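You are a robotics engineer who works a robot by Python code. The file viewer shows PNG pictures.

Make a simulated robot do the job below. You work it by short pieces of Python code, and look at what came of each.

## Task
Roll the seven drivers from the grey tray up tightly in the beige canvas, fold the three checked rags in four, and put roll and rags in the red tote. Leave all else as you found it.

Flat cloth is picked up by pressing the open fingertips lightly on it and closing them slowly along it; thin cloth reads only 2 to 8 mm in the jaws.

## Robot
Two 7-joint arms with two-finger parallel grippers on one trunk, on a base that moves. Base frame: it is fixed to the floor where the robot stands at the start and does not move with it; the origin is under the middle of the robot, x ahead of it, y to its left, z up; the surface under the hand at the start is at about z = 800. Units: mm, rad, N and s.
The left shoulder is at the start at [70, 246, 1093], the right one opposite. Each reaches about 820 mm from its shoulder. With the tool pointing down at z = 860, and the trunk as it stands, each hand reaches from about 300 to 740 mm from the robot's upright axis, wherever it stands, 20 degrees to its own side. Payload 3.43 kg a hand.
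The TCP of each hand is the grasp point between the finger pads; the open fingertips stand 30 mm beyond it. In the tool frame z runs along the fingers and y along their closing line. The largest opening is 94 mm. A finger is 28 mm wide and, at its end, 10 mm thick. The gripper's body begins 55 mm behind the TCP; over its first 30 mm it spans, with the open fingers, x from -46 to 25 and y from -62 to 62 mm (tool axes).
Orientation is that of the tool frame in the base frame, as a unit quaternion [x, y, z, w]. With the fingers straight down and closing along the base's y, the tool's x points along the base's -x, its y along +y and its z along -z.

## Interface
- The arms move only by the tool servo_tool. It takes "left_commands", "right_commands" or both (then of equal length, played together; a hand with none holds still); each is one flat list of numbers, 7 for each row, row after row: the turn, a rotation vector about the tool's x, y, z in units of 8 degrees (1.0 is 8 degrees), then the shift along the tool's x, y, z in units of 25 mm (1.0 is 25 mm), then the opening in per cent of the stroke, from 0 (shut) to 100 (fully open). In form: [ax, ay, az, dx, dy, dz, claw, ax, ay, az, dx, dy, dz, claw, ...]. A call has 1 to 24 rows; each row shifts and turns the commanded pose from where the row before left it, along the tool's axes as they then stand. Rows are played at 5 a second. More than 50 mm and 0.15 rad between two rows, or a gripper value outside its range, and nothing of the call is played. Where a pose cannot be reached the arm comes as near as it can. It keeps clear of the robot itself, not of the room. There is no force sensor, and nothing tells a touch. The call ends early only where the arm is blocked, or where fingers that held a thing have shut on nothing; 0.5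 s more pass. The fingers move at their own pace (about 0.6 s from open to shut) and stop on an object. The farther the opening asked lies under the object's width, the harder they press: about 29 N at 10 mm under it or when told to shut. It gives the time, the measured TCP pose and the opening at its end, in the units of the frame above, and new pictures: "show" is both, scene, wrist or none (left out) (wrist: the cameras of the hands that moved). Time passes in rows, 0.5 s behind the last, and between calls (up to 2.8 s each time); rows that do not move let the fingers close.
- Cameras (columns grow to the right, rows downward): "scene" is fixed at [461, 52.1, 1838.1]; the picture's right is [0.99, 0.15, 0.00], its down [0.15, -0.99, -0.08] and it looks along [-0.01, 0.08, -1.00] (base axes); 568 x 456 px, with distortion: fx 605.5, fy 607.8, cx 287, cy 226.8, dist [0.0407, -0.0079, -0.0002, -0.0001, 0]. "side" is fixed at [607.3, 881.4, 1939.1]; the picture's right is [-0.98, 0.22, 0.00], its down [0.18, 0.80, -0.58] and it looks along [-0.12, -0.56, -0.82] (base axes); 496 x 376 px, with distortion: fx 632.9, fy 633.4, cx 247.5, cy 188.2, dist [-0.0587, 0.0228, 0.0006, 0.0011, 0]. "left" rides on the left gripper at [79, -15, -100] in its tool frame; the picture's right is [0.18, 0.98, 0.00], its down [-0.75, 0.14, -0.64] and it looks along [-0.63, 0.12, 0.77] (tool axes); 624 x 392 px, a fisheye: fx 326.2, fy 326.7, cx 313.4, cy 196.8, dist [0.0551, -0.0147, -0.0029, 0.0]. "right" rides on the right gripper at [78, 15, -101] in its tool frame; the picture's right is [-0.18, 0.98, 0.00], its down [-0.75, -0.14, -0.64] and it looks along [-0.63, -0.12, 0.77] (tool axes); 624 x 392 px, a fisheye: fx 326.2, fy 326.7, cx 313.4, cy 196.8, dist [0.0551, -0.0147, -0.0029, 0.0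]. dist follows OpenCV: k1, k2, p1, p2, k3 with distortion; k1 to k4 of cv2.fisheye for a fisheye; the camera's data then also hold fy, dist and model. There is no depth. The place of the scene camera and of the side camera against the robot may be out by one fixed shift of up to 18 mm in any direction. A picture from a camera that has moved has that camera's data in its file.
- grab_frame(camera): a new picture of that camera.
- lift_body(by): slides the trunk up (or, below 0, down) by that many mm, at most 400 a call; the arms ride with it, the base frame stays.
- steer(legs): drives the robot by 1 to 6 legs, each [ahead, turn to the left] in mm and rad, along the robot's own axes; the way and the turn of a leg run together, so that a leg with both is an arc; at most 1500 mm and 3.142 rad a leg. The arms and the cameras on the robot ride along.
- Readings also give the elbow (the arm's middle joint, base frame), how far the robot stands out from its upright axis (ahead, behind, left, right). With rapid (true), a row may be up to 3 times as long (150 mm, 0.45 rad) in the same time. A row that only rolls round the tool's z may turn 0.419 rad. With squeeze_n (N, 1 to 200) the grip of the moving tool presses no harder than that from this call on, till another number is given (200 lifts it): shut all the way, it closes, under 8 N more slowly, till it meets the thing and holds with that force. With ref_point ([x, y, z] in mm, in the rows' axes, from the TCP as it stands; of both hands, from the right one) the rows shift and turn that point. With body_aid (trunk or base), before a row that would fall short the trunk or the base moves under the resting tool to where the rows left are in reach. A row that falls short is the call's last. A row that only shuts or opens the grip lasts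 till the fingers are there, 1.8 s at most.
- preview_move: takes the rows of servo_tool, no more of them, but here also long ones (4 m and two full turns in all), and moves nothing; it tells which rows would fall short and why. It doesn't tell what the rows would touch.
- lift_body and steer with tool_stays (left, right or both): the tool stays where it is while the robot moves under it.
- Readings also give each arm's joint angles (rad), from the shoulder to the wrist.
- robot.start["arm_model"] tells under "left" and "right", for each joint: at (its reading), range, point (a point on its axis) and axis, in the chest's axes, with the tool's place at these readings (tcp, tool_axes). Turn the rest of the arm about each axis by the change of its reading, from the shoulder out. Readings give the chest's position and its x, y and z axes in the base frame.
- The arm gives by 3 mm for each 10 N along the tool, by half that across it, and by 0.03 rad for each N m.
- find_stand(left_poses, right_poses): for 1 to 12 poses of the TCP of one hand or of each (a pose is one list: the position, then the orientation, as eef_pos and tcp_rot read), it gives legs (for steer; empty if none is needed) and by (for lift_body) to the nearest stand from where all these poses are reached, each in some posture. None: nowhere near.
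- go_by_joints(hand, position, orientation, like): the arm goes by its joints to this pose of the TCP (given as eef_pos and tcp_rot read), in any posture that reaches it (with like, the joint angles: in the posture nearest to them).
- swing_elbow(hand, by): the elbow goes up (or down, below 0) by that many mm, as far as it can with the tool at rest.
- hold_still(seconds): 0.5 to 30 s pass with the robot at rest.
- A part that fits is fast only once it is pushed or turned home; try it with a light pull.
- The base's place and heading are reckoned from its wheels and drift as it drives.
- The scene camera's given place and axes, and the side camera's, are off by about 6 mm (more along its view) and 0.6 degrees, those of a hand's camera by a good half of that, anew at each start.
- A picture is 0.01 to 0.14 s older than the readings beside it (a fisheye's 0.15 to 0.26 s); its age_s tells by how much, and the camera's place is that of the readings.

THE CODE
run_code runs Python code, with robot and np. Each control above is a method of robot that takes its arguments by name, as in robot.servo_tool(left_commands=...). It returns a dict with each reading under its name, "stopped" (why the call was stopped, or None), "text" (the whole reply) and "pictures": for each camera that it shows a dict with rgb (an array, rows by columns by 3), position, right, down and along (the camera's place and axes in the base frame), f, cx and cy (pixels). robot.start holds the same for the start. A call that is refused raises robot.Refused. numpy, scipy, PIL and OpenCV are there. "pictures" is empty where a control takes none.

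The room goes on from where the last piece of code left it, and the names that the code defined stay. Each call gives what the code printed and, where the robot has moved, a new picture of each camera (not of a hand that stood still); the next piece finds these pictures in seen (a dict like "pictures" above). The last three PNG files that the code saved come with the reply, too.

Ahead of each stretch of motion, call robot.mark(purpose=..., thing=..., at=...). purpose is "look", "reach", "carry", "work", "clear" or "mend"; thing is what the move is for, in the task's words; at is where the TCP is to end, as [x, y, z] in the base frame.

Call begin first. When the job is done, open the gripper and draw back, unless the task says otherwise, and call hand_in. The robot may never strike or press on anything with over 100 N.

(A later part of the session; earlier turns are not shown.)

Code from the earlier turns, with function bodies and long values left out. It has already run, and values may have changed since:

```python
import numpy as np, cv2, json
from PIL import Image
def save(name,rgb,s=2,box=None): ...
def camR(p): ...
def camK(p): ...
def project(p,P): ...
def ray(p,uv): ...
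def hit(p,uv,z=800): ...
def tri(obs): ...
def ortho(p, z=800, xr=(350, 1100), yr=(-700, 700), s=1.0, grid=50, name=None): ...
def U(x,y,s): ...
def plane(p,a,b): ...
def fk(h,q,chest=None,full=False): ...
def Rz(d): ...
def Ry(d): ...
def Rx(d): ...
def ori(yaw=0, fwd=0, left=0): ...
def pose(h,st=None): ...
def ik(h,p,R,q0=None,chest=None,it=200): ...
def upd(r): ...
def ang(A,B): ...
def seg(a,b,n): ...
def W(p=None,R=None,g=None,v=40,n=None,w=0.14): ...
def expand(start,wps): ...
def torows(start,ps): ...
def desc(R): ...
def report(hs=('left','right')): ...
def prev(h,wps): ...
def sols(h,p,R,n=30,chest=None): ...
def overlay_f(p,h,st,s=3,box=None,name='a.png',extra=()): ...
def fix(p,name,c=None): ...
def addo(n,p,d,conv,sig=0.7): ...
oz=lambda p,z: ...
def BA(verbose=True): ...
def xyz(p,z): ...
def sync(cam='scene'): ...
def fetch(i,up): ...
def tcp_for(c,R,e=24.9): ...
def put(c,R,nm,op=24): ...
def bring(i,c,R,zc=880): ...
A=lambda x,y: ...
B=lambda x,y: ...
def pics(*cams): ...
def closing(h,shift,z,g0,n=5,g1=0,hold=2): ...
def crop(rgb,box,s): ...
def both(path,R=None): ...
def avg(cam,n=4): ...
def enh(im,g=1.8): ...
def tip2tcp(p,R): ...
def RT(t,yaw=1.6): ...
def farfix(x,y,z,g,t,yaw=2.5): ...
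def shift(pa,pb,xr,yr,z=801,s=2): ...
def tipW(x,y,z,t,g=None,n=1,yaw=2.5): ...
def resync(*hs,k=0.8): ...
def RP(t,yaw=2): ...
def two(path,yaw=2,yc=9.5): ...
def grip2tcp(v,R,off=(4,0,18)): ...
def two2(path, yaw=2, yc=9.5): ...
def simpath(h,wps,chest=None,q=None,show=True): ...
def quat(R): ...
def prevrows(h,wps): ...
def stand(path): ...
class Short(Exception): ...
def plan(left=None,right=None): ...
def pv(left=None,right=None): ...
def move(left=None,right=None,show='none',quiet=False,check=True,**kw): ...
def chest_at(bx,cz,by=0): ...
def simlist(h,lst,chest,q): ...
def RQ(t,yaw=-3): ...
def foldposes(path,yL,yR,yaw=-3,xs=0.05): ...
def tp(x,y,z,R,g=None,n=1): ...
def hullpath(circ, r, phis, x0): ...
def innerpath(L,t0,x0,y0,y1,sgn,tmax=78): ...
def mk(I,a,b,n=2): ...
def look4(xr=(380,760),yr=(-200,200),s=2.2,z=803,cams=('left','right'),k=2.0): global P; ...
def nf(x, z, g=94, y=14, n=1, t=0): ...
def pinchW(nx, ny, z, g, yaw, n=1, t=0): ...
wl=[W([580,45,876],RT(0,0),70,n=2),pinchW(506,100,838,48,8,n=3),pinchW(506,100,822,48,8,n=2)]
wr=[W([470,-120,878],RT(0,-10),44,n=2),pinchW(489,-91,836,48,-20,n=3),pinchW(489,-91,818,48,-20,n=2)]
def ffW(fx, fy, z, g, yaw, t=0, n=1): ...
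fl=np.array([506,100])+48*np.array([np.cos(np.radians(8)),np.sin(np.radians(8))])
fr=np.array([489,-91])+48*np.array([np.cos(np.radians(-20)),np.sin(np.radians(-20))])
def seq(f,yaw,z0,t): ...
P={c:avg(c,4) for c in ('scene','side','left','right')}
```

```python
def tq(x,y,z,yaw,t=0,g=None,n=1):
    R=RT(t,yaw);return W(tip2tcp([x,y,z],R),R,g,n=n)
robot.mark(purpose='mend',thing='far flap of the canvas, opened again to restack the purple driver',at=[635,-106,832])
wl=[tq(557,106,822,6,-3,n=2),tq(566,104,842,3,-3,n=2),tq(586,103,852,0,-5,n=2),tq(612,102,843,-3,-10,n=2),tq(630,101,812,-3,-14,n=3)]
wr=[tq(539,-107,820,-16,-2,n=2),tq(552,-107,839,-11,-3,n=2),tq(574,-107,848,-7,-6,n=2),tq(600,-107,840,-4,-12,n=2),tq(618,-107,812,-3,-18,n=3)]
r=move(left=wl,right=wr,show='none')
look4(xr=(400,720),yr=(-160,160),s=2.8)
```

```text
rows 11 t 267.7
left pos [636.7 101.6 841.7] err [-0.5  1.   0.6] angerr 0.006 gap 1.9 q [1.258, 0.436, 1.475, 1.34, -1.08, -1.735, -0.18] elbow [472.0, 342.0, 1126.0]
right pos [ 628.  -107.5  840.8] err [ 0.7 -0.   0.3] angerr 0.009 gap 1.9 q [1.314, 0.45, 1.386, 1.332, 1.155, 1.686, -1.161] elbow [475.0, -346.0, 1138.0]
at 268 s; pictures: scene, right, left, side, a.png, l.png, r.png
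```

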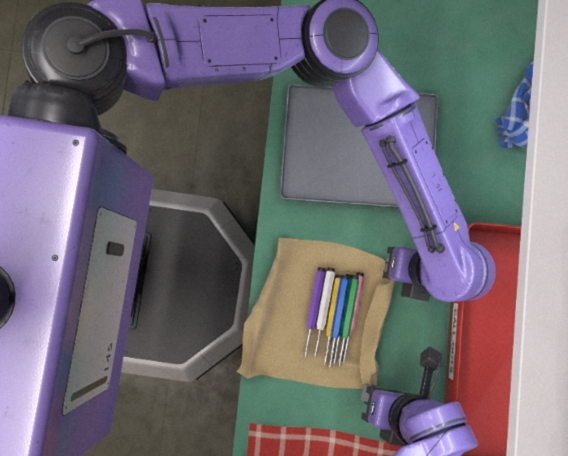

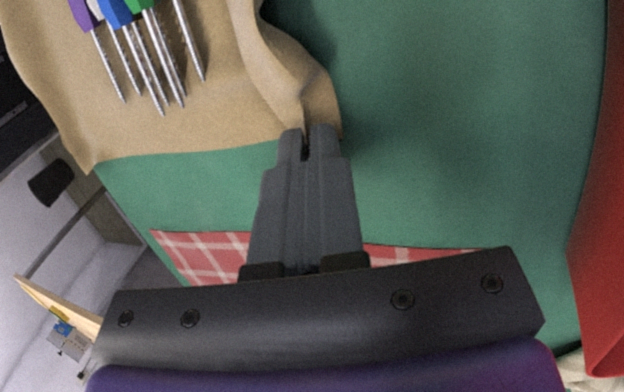

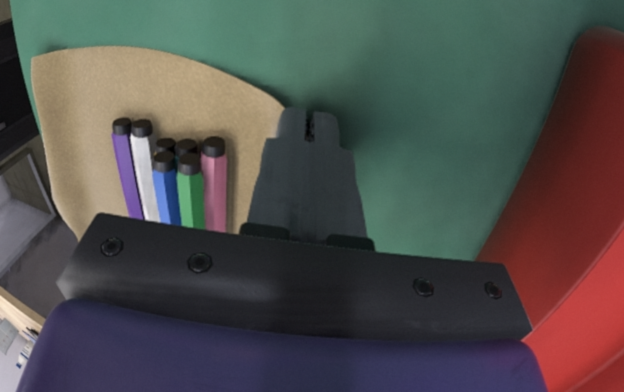

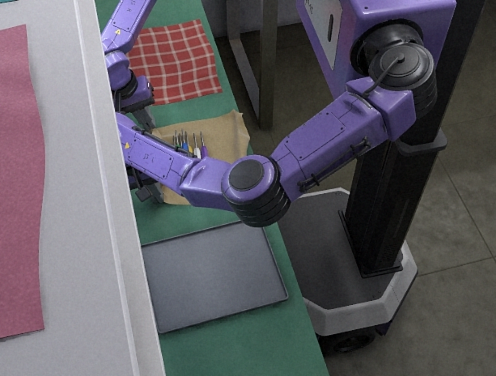

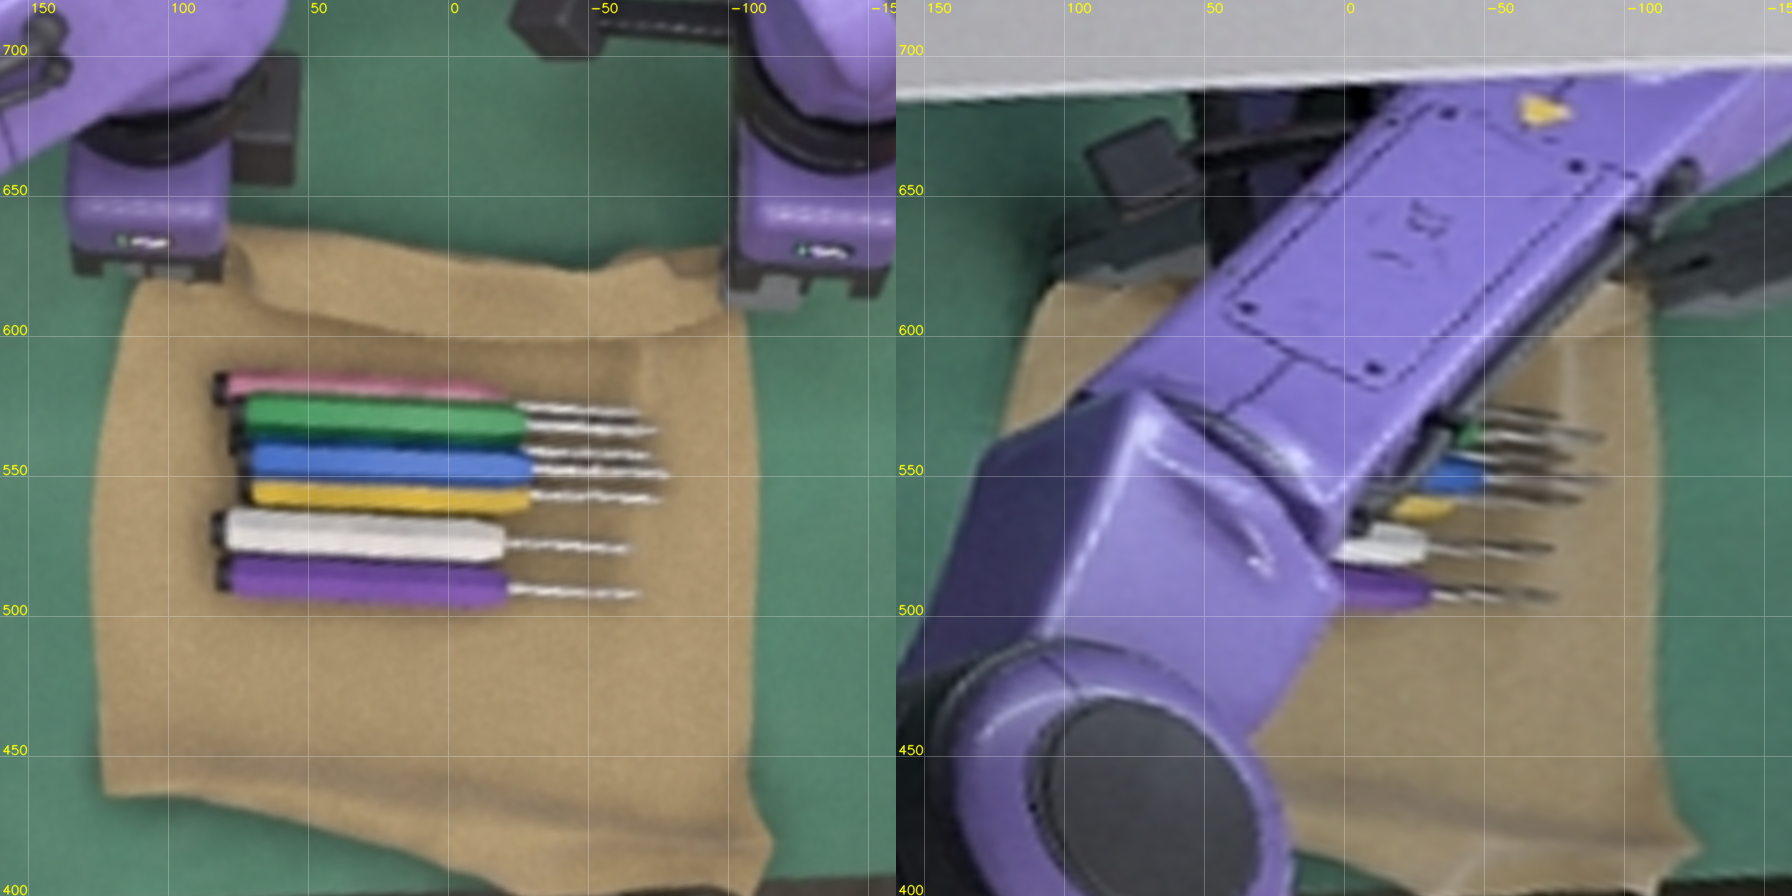

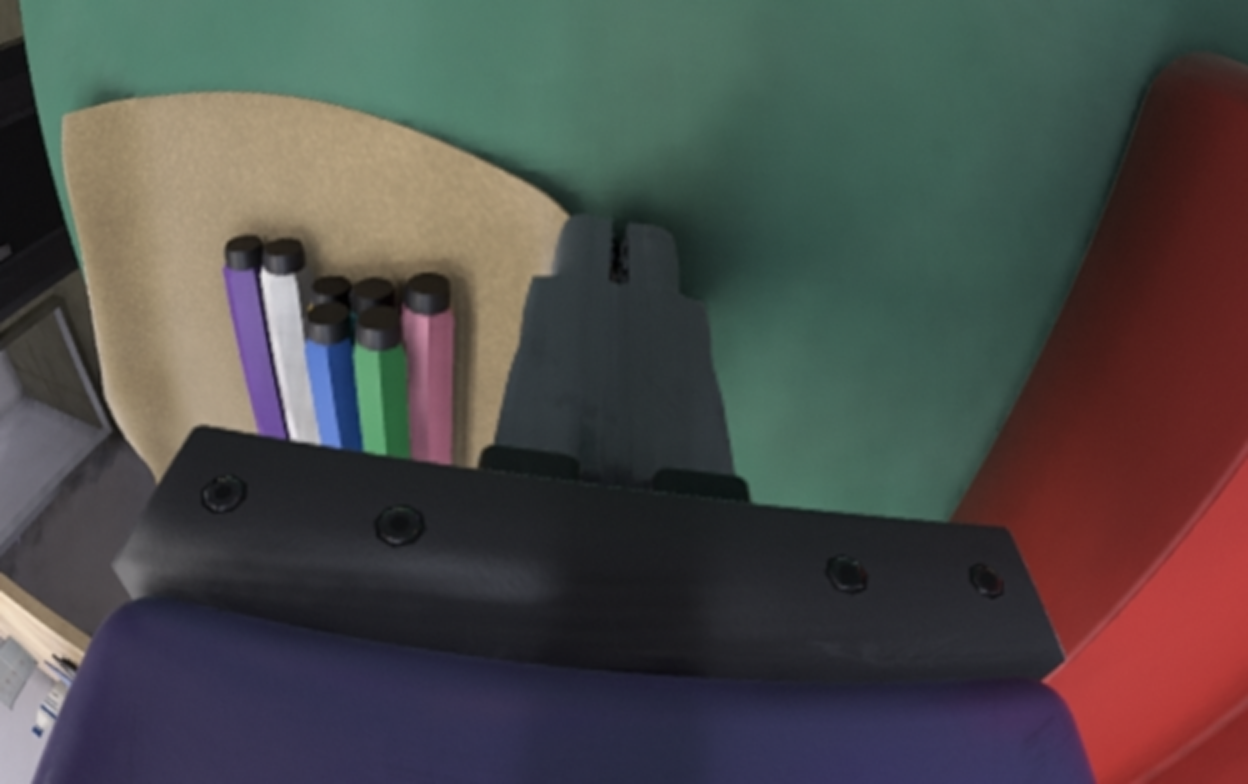

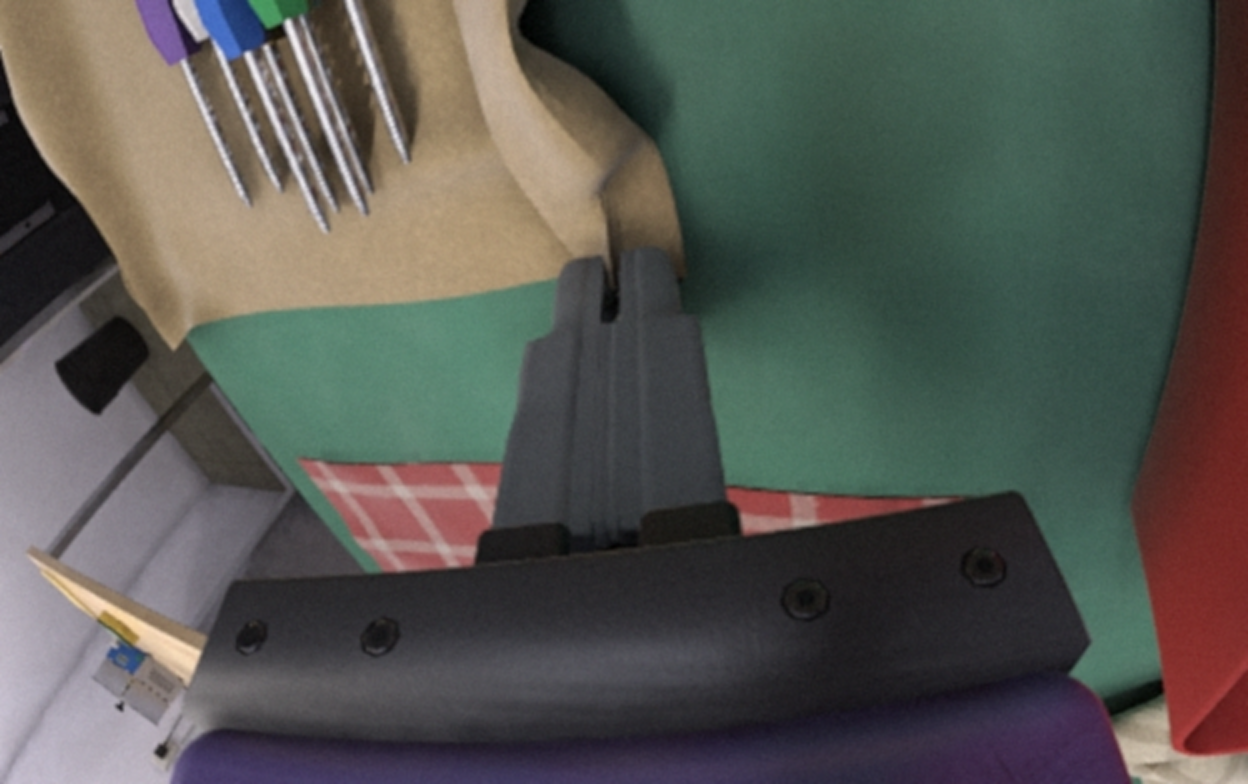

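```python
Rp=RT(0,-2.5)
pq=np.array([508.1,-50,833.8]);pt=np.array([534.2,-50,848.0])
robot.mark(purpose='mend',thing='purple driver, onto the stack',at=pq.tolist())
wl=[tq(630,101,805,-3,-14,n=1),tq(629,101,805,-3,-14,g=20,n=2),tq(634,102,842,-3,-12,n=3),W([585,50,890],RT(-6,-3),14,n=3),W(pq+[0,12,42],Rp,12.5,n=4),W(pq+[-2.5,0,17],n=2)]
print(pv(wl+[W(pq),W(pt+[0,0,10]),W(pt)],None))
r=move(left=wl,show='none')
P={c:avg(c,3) for c in ('scene','left','right')}
a=ortho(P['left'],809,(490,600),(-90,20),7,grid=10)
b=ortho(P['scene'],812,(560,680),(-120,150),6.42,grid=20)
Image.fromarray(a).save('a.png');Image.fromarray(b).save('b.png');save('r.png',P['right']['rgb'],2)
```

```text
every row is in reach
rows 15 t 271.6
left pos [505.8 -49.9 851.1] err [0.2 0.1 0.3] angerr 0.009 gap 13.0 q [1.279, 0.195, 1.349, 1.724, -1.415, -1.618, 0.469] elbow [487.0, 274.0, 1124.0]
at 272 s; pictures: scene, left, side, a.png, b.png, r.png
```

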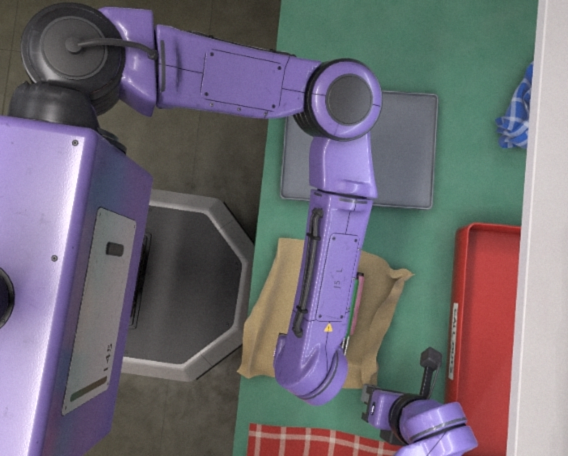

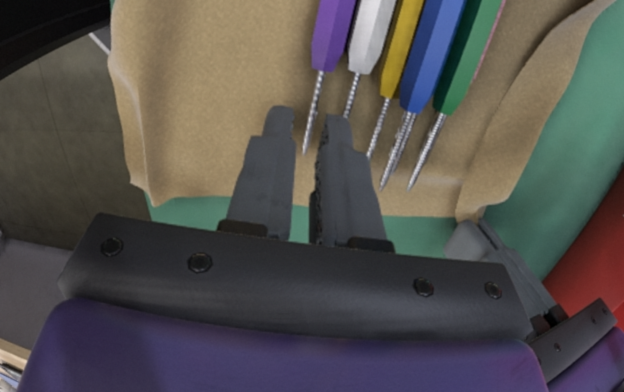

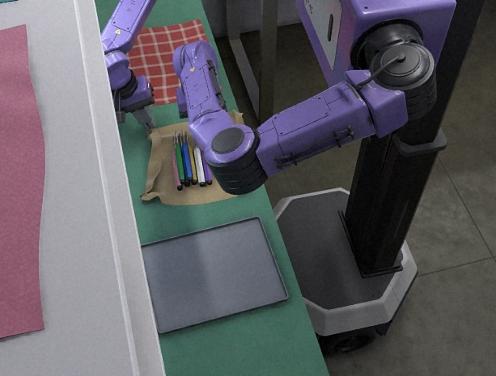

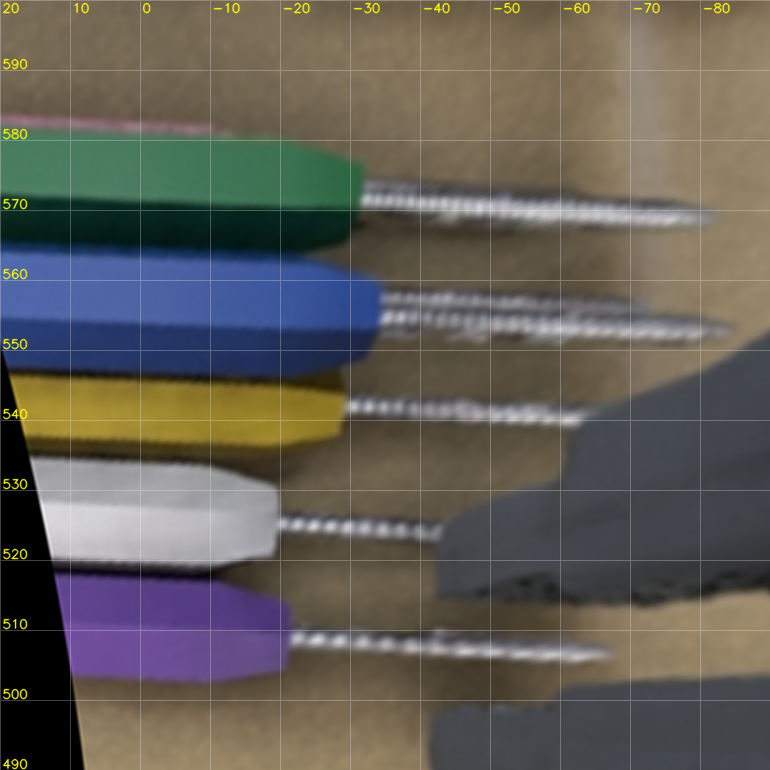

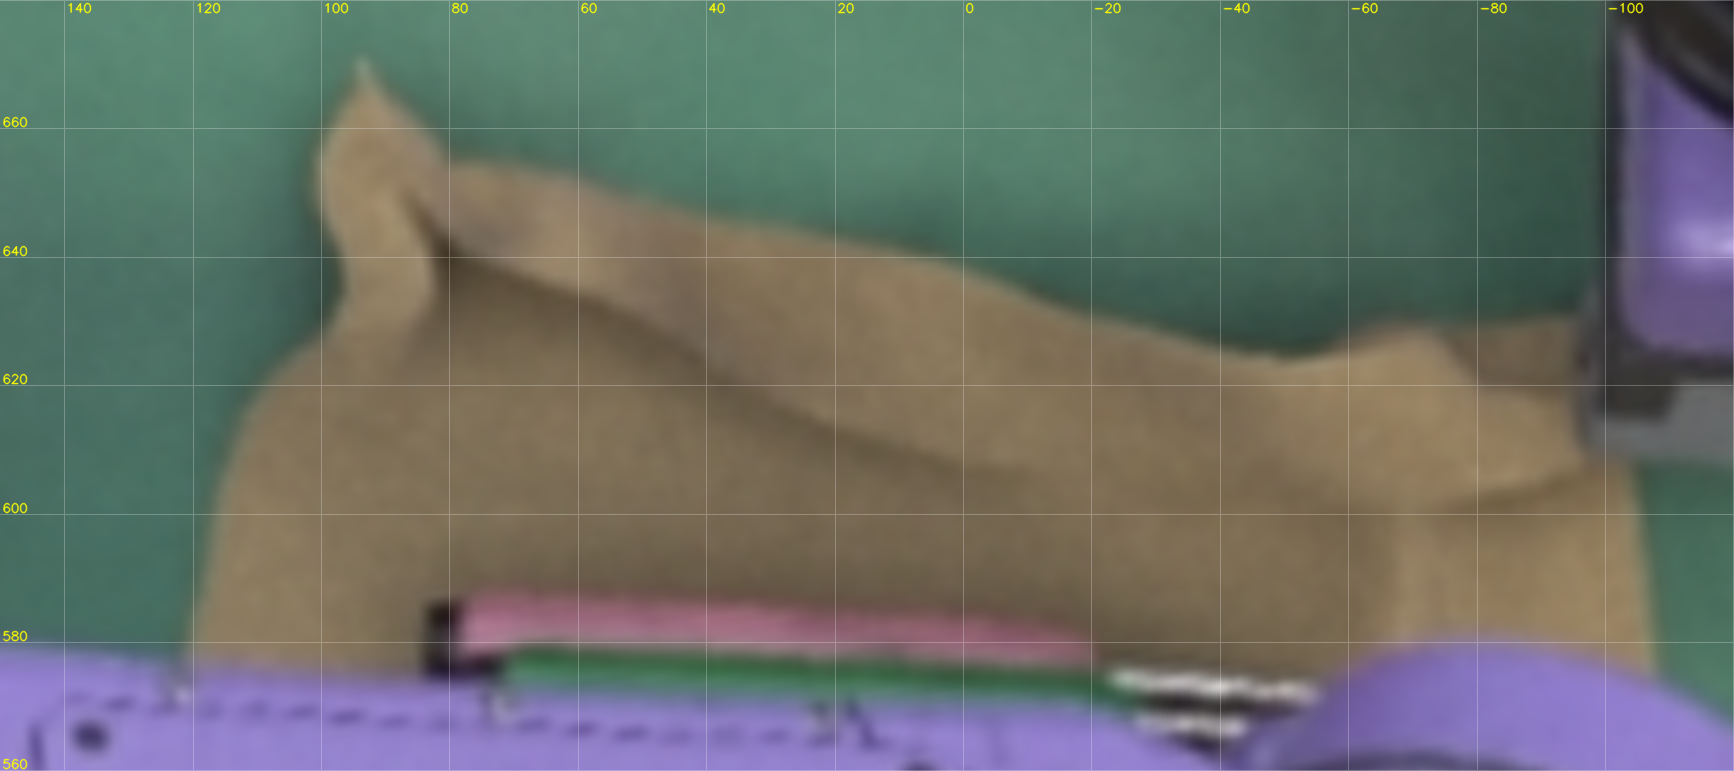

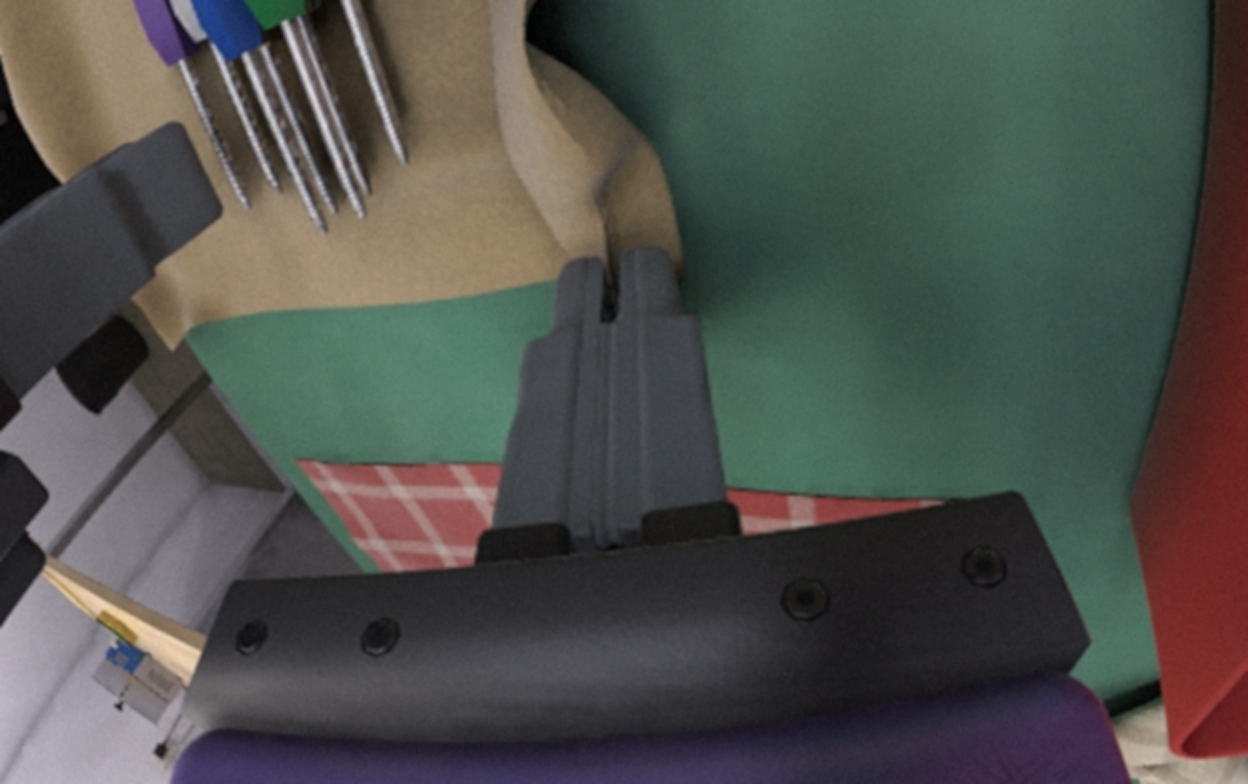

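```python
pq=np.array([507.3,-50,833.8]);pt=np.array([533.4,-50,848.0])
r=move(left=[W(pq+[-2.5,0,0],n=3),W(pq,g=0,n=3),W(n=1),W(pq+[3.6,0,0.5],n=2),W(pq+[1,0,10],n=2),W(pq+[6,0,22],n=1),W(pt+[-2,0,8],n=2),W(pt,n=2)],show='none')
P={c:avg(c,3) for c in ('left','side')}
save('l.png',P['left']['rgb'],2.2);save('s.png',P['side']['rgb'],8,(130,110,260,220))
```

```text
rows 16 t 276.1
left pos [533.3 -49.6 848.1] err [-0.1  0.4  0.1] angerr 0.008 gap 2.9 q [1.269, 0.188, 1.375, 1.639, -1.415, -1.618, 0.391] elbow [487.0, 272.0, 1121.0]
at 276 s; pictures: scene, left, side, l.png, s.png
```

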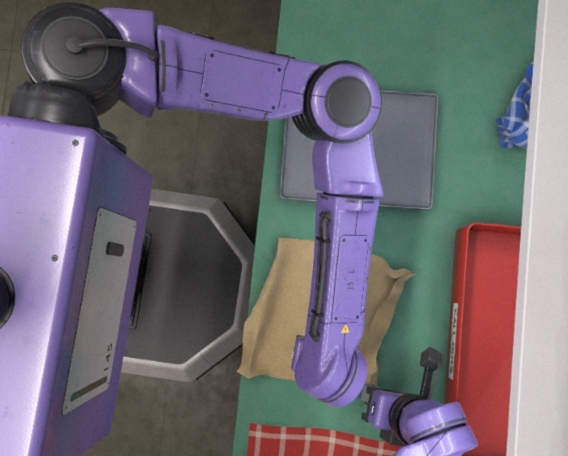

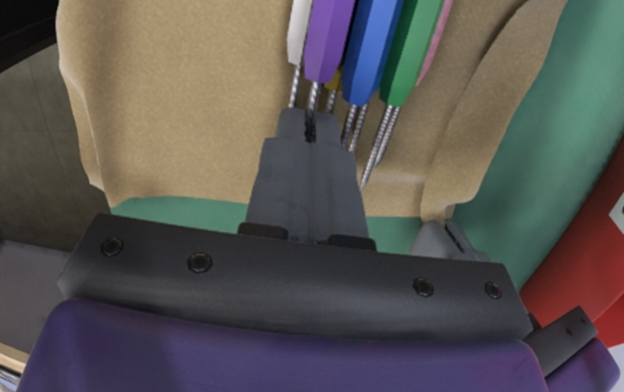

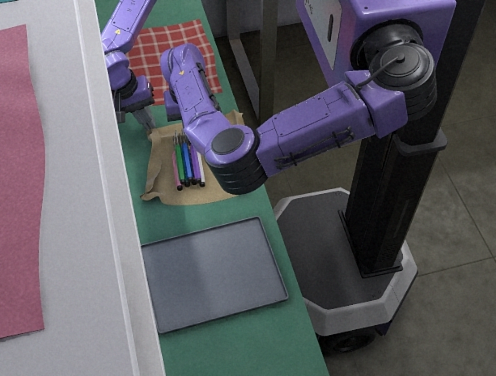

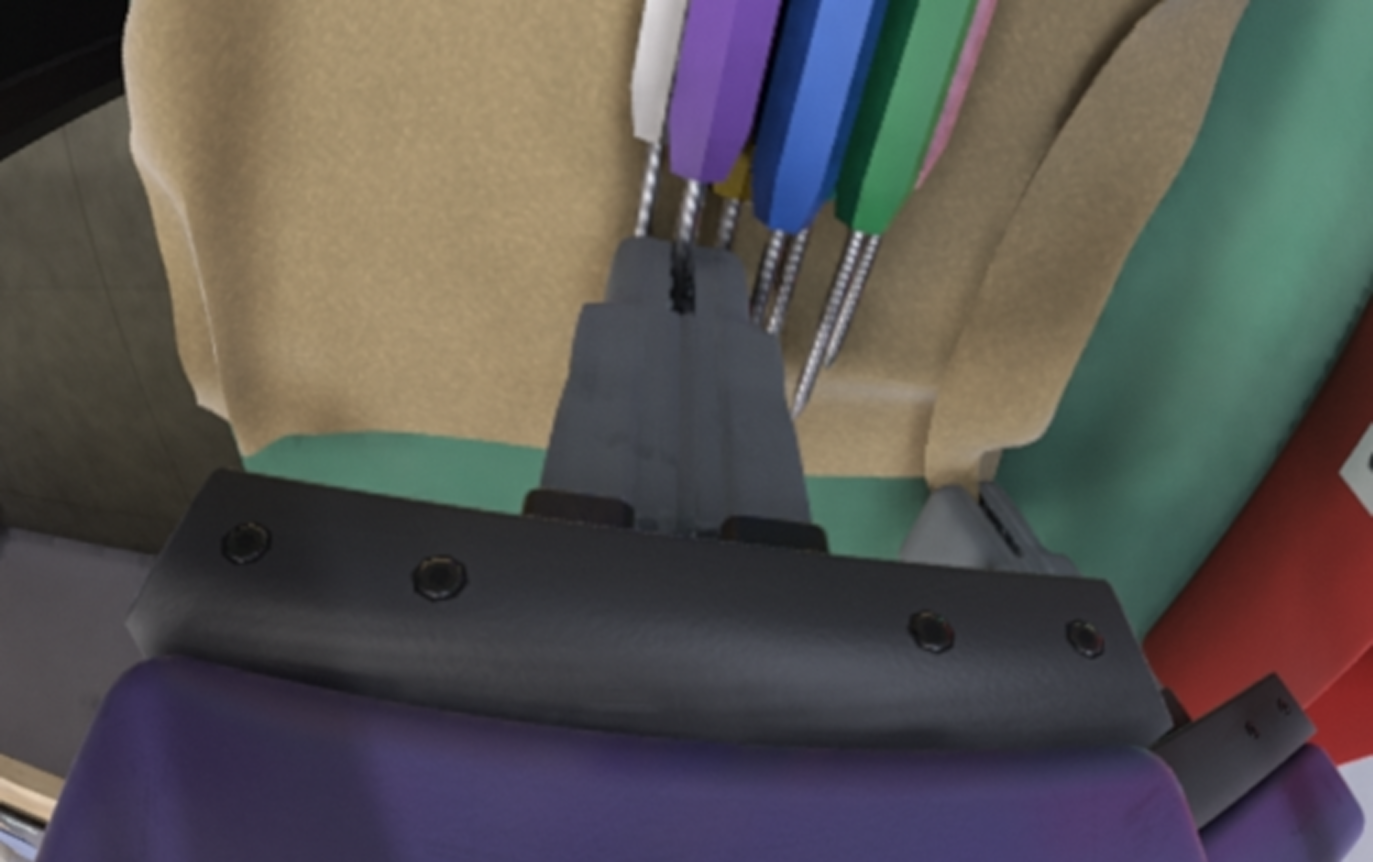

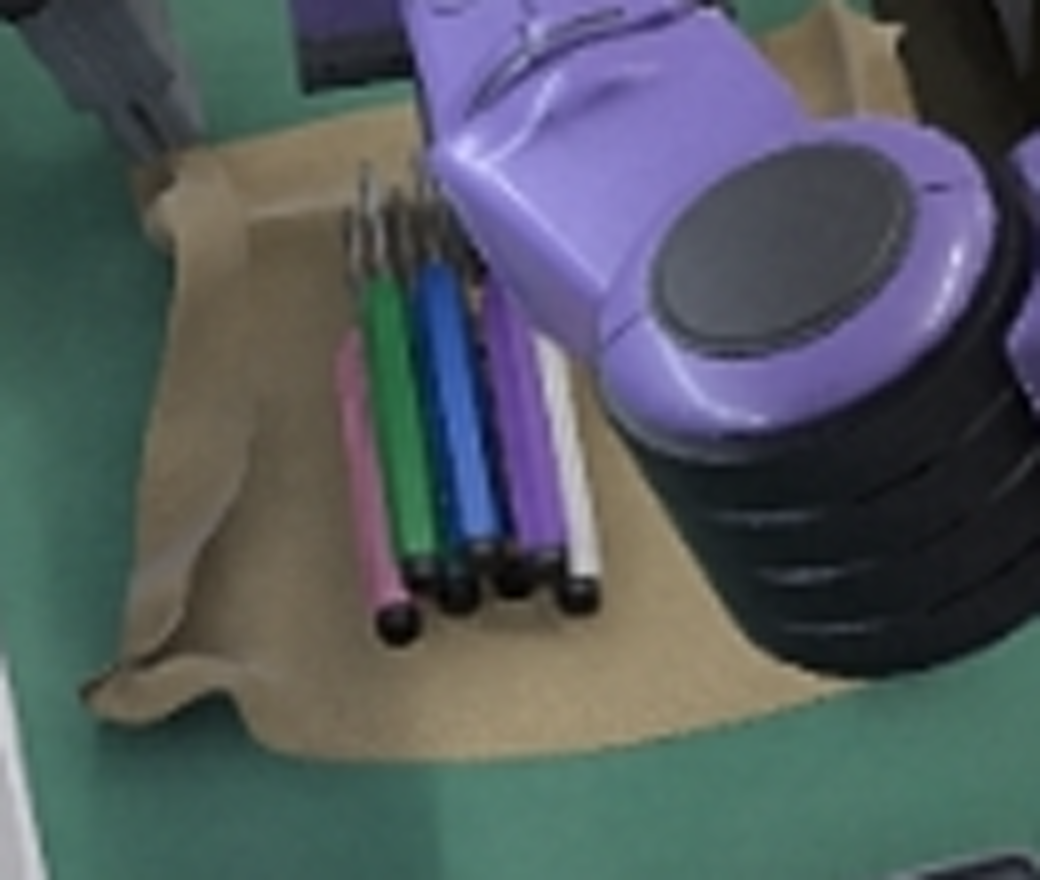

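```python
robot.mark(purpose='reach',thing='left corner of the canvas flap',at=[645,88,880])
r=move(left=[W(pt+[-3,0,-0.5],g=12.5,n=2),W(pt+[-3,0,18],n=2),W([570,10,892],RT(0,-3),30,n=3),W([640,82,882],RT(0,-3),50,n=4)],show='none')
P={c:avg(c,4) for c in ('scene','side','left','right')}
a=ortho(P['scene'],808,(500,700),(-130,150),3.3,grid=20)
b=ortho(P['side'],808,(500,700),(-130,150),3.3,grid=20)
Image.fromarray(np.hstack([a,b])).save('a.png')
Image.fromarray(enh(P['left']['rgb'],1.6)).resize((1560,980),Image.BICUBIC).save('l.png');save('r.png',P['right']['rgb'],2)
```

```text
rows 11 t 279.0
left pos [639.5  82.6 882.2] err [-0.5  0.6  0.2] angerr 0.000 gap 49.9 q [1.321, 0.515, 1.487, 1.597, -1.304, -1.642, -0.017] elbow [469.0, 363.0, 1145.0]
at 279 s; pictures: scene, left, side, a.png, l.png, r.png
```

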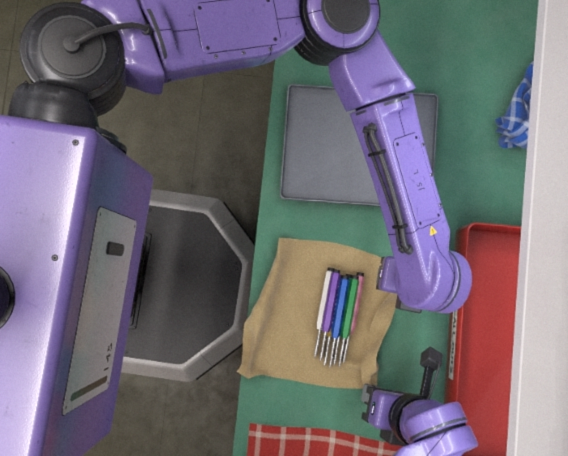

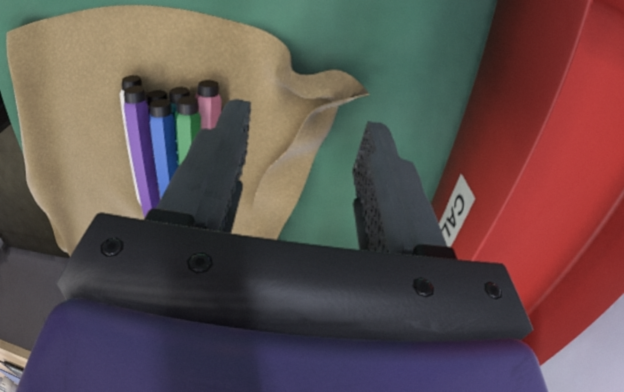

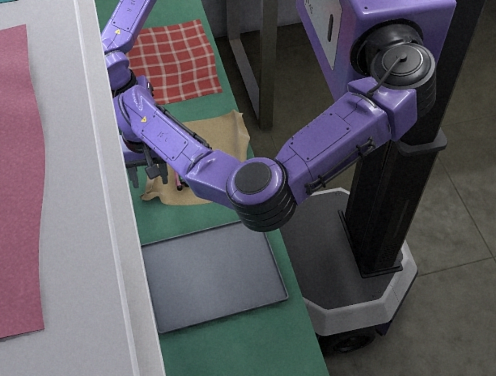

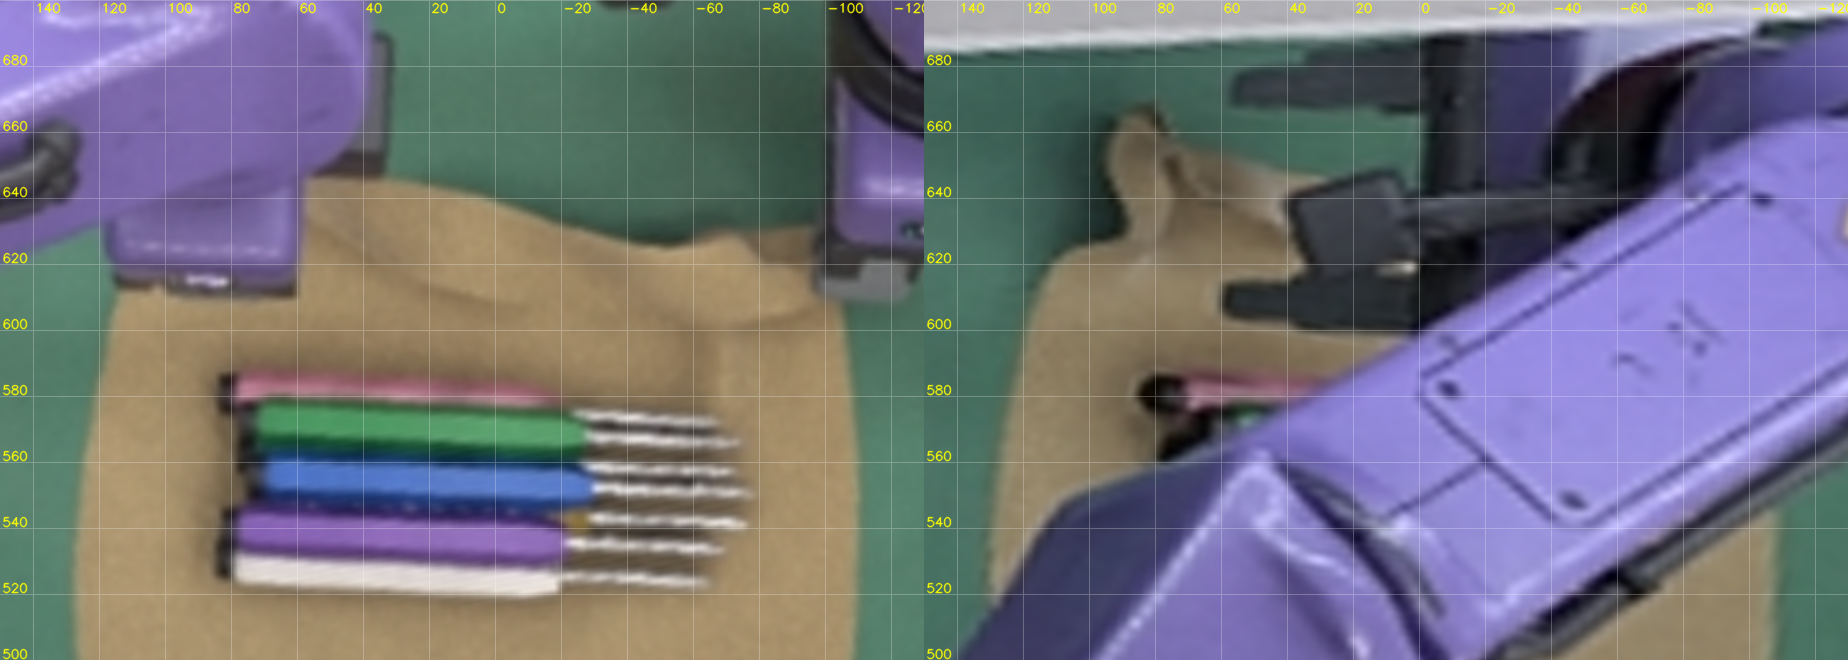

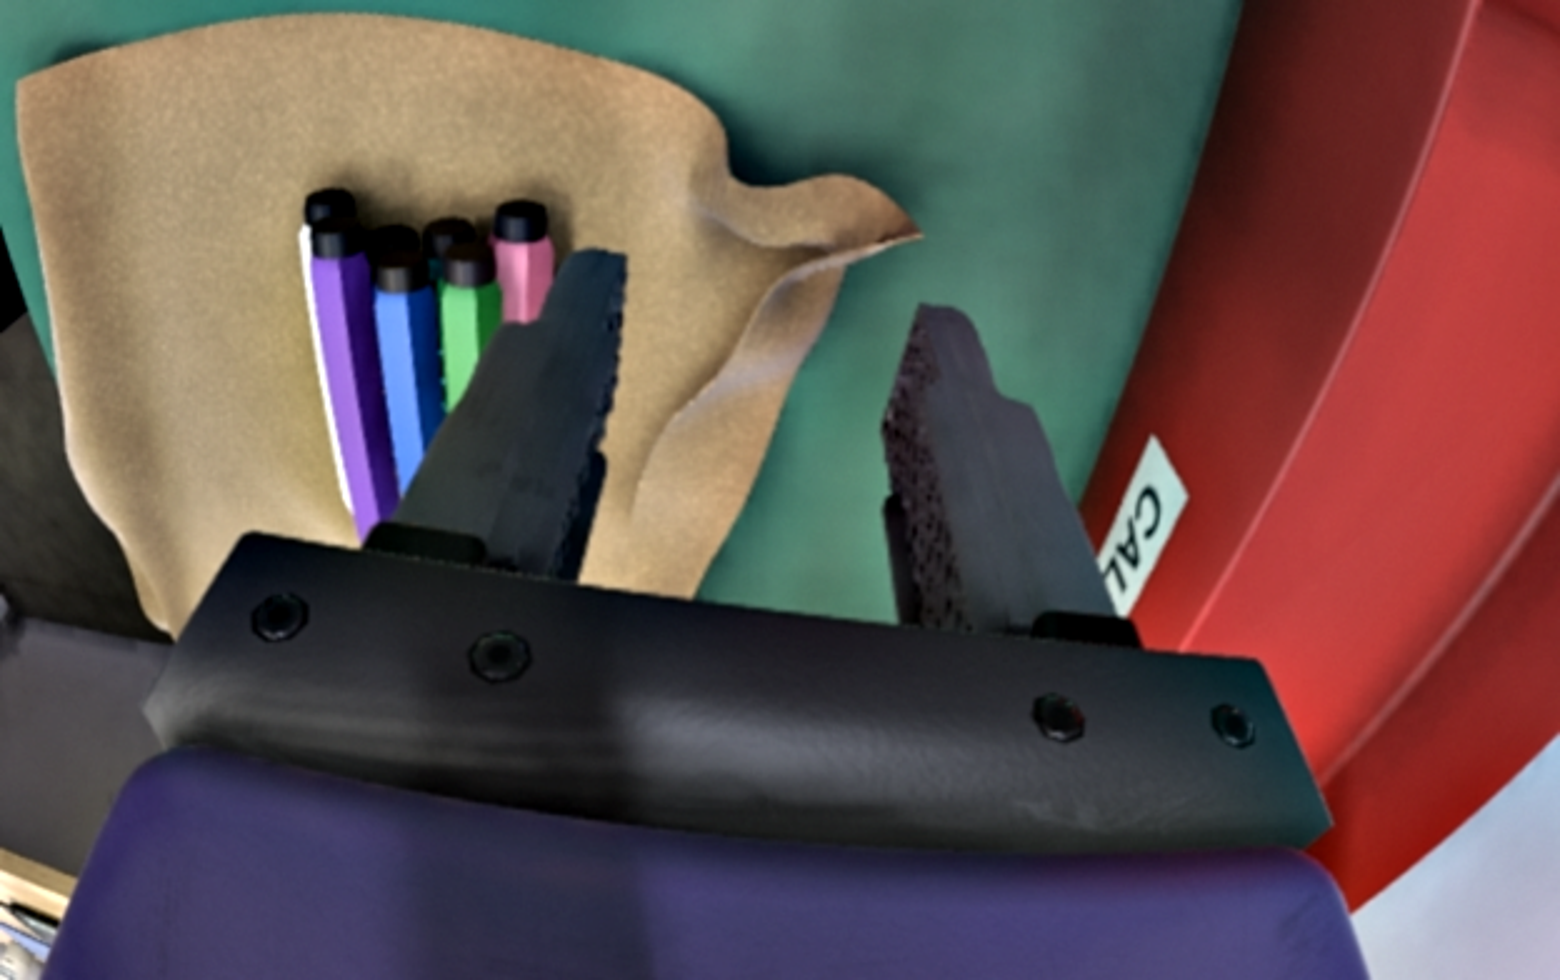

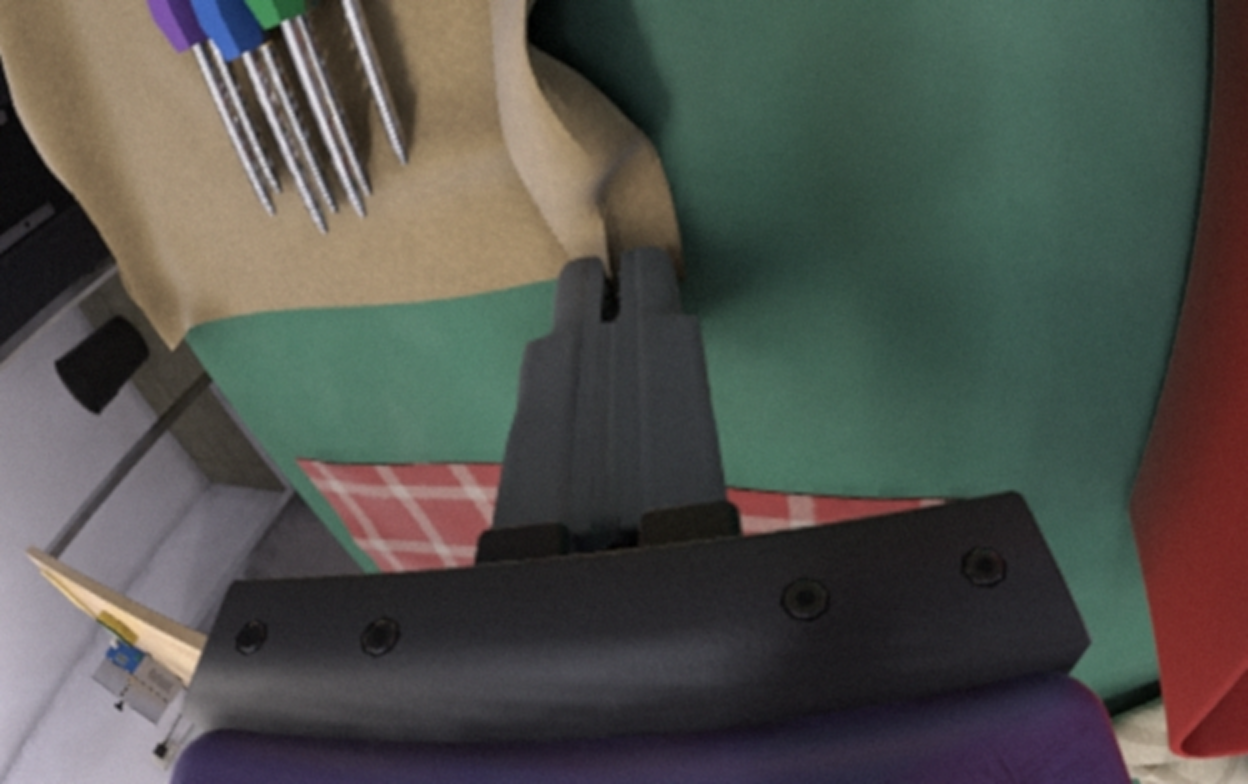

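```python
ims=[ortho(P['left'],z,(590,690),(0,120),5.2,grid=10) for z in (805,818,828)]
Image.fromarray(enh(np.hstack(ims),1.8)).save('a.png')
# ear tip from left and side cameras
uvs=project(P['side'],[667,82,808])[0]
print(tri([(P['left'],(920/2.5,235/2.5)),(P['side'],uvs)]))
for uv in [(800,270),(755,305),(720,370),(675,415),(640,470)]:
    print(uv,[np.round(hit(P['left'],np.array(uv)/2.5,z)[:2],1).tolist() for z in (810,820,830)])
```

```text
(array([666.3138897 , 102.36679877, 837.39593203]), [1.0, 1.0])
(800, 270) [[647.7, 78.9], [646.9, 83.3], [646.2, 87.8]]
(755, 305) [[638.4, 68.5], [638.2, 73.5], [638.0, 78.6]]
(720, 370) [[631.8, 49.4], [632.0, 55.6], [632.1, 61.7]]
(675, 415) [[621.4, 34.3], [622.1, 41.3], [622.8, 48.4]]
(640, 470) [[612.6, 14.8], [613.9, 23.0], [615.1, 31.1]]
at 279 s; pictures: a.png
```

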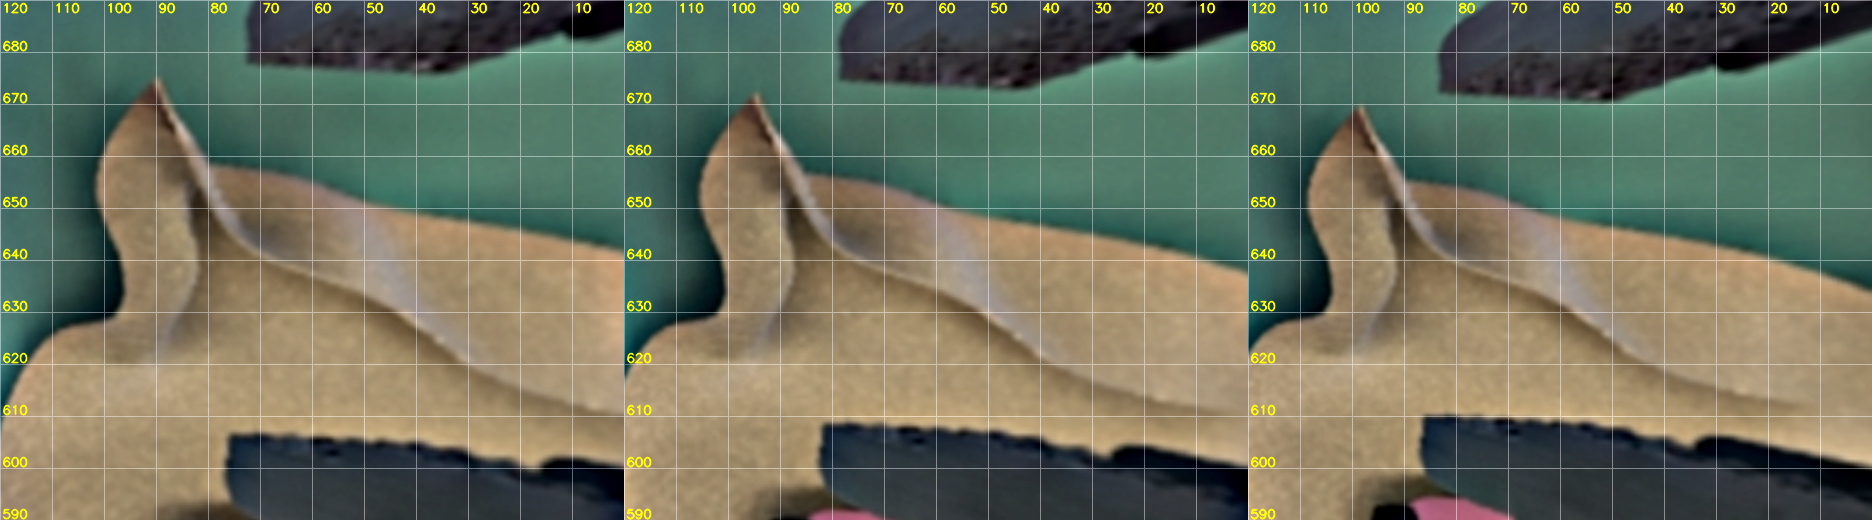

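```python
robot.mark(purpose='reach',thing='left corner of the canvas flap',at=[631,70,832])
wl=[pinchW(622,72,836,36,-15,n=5,t=28),pinchW(626,71,817,32,-15,n=3,t=38),pinchW(634,69,807.6,32,-15,n=2,t=38),pinchW(648,65.5,807.6,32,-15,n=2,t=38)]
wl+=[pinchW(648,65.5,808,g,-15,t=38) for g in (24,16,8,0)]+[W(n=1)]
r=move(left=wl,show='none')
P={c:avg(c,4) for c in ('scene','side','left','right')}
a=ortho(P['scene'],808,(500,700),(-130,150),3.3,grid=20)
b=ortho(P['side'],808,(500,700),(-130,150),3.3,grid=20)
Image.fromarray(np.hstack([a,b])).save('a.png')
Image.fromarray(enh(P['left']['rgb'],1.6)).resize((1560,980),Image.BICUBIC).save('l.png')
```

```text
rows 17 t 282.7
left pos [630.   71.1 832.9] err [-0.2  0.8  1.3] angerr 0.006 gap 1.8 q [1.122, 0.668, 1.358, 1.92, -2.454, -1.23, 0.182] elbow [430.0, 403.0, 1100.0]
at 283 s; pictures: scene, left, side, a.png, l.png
```

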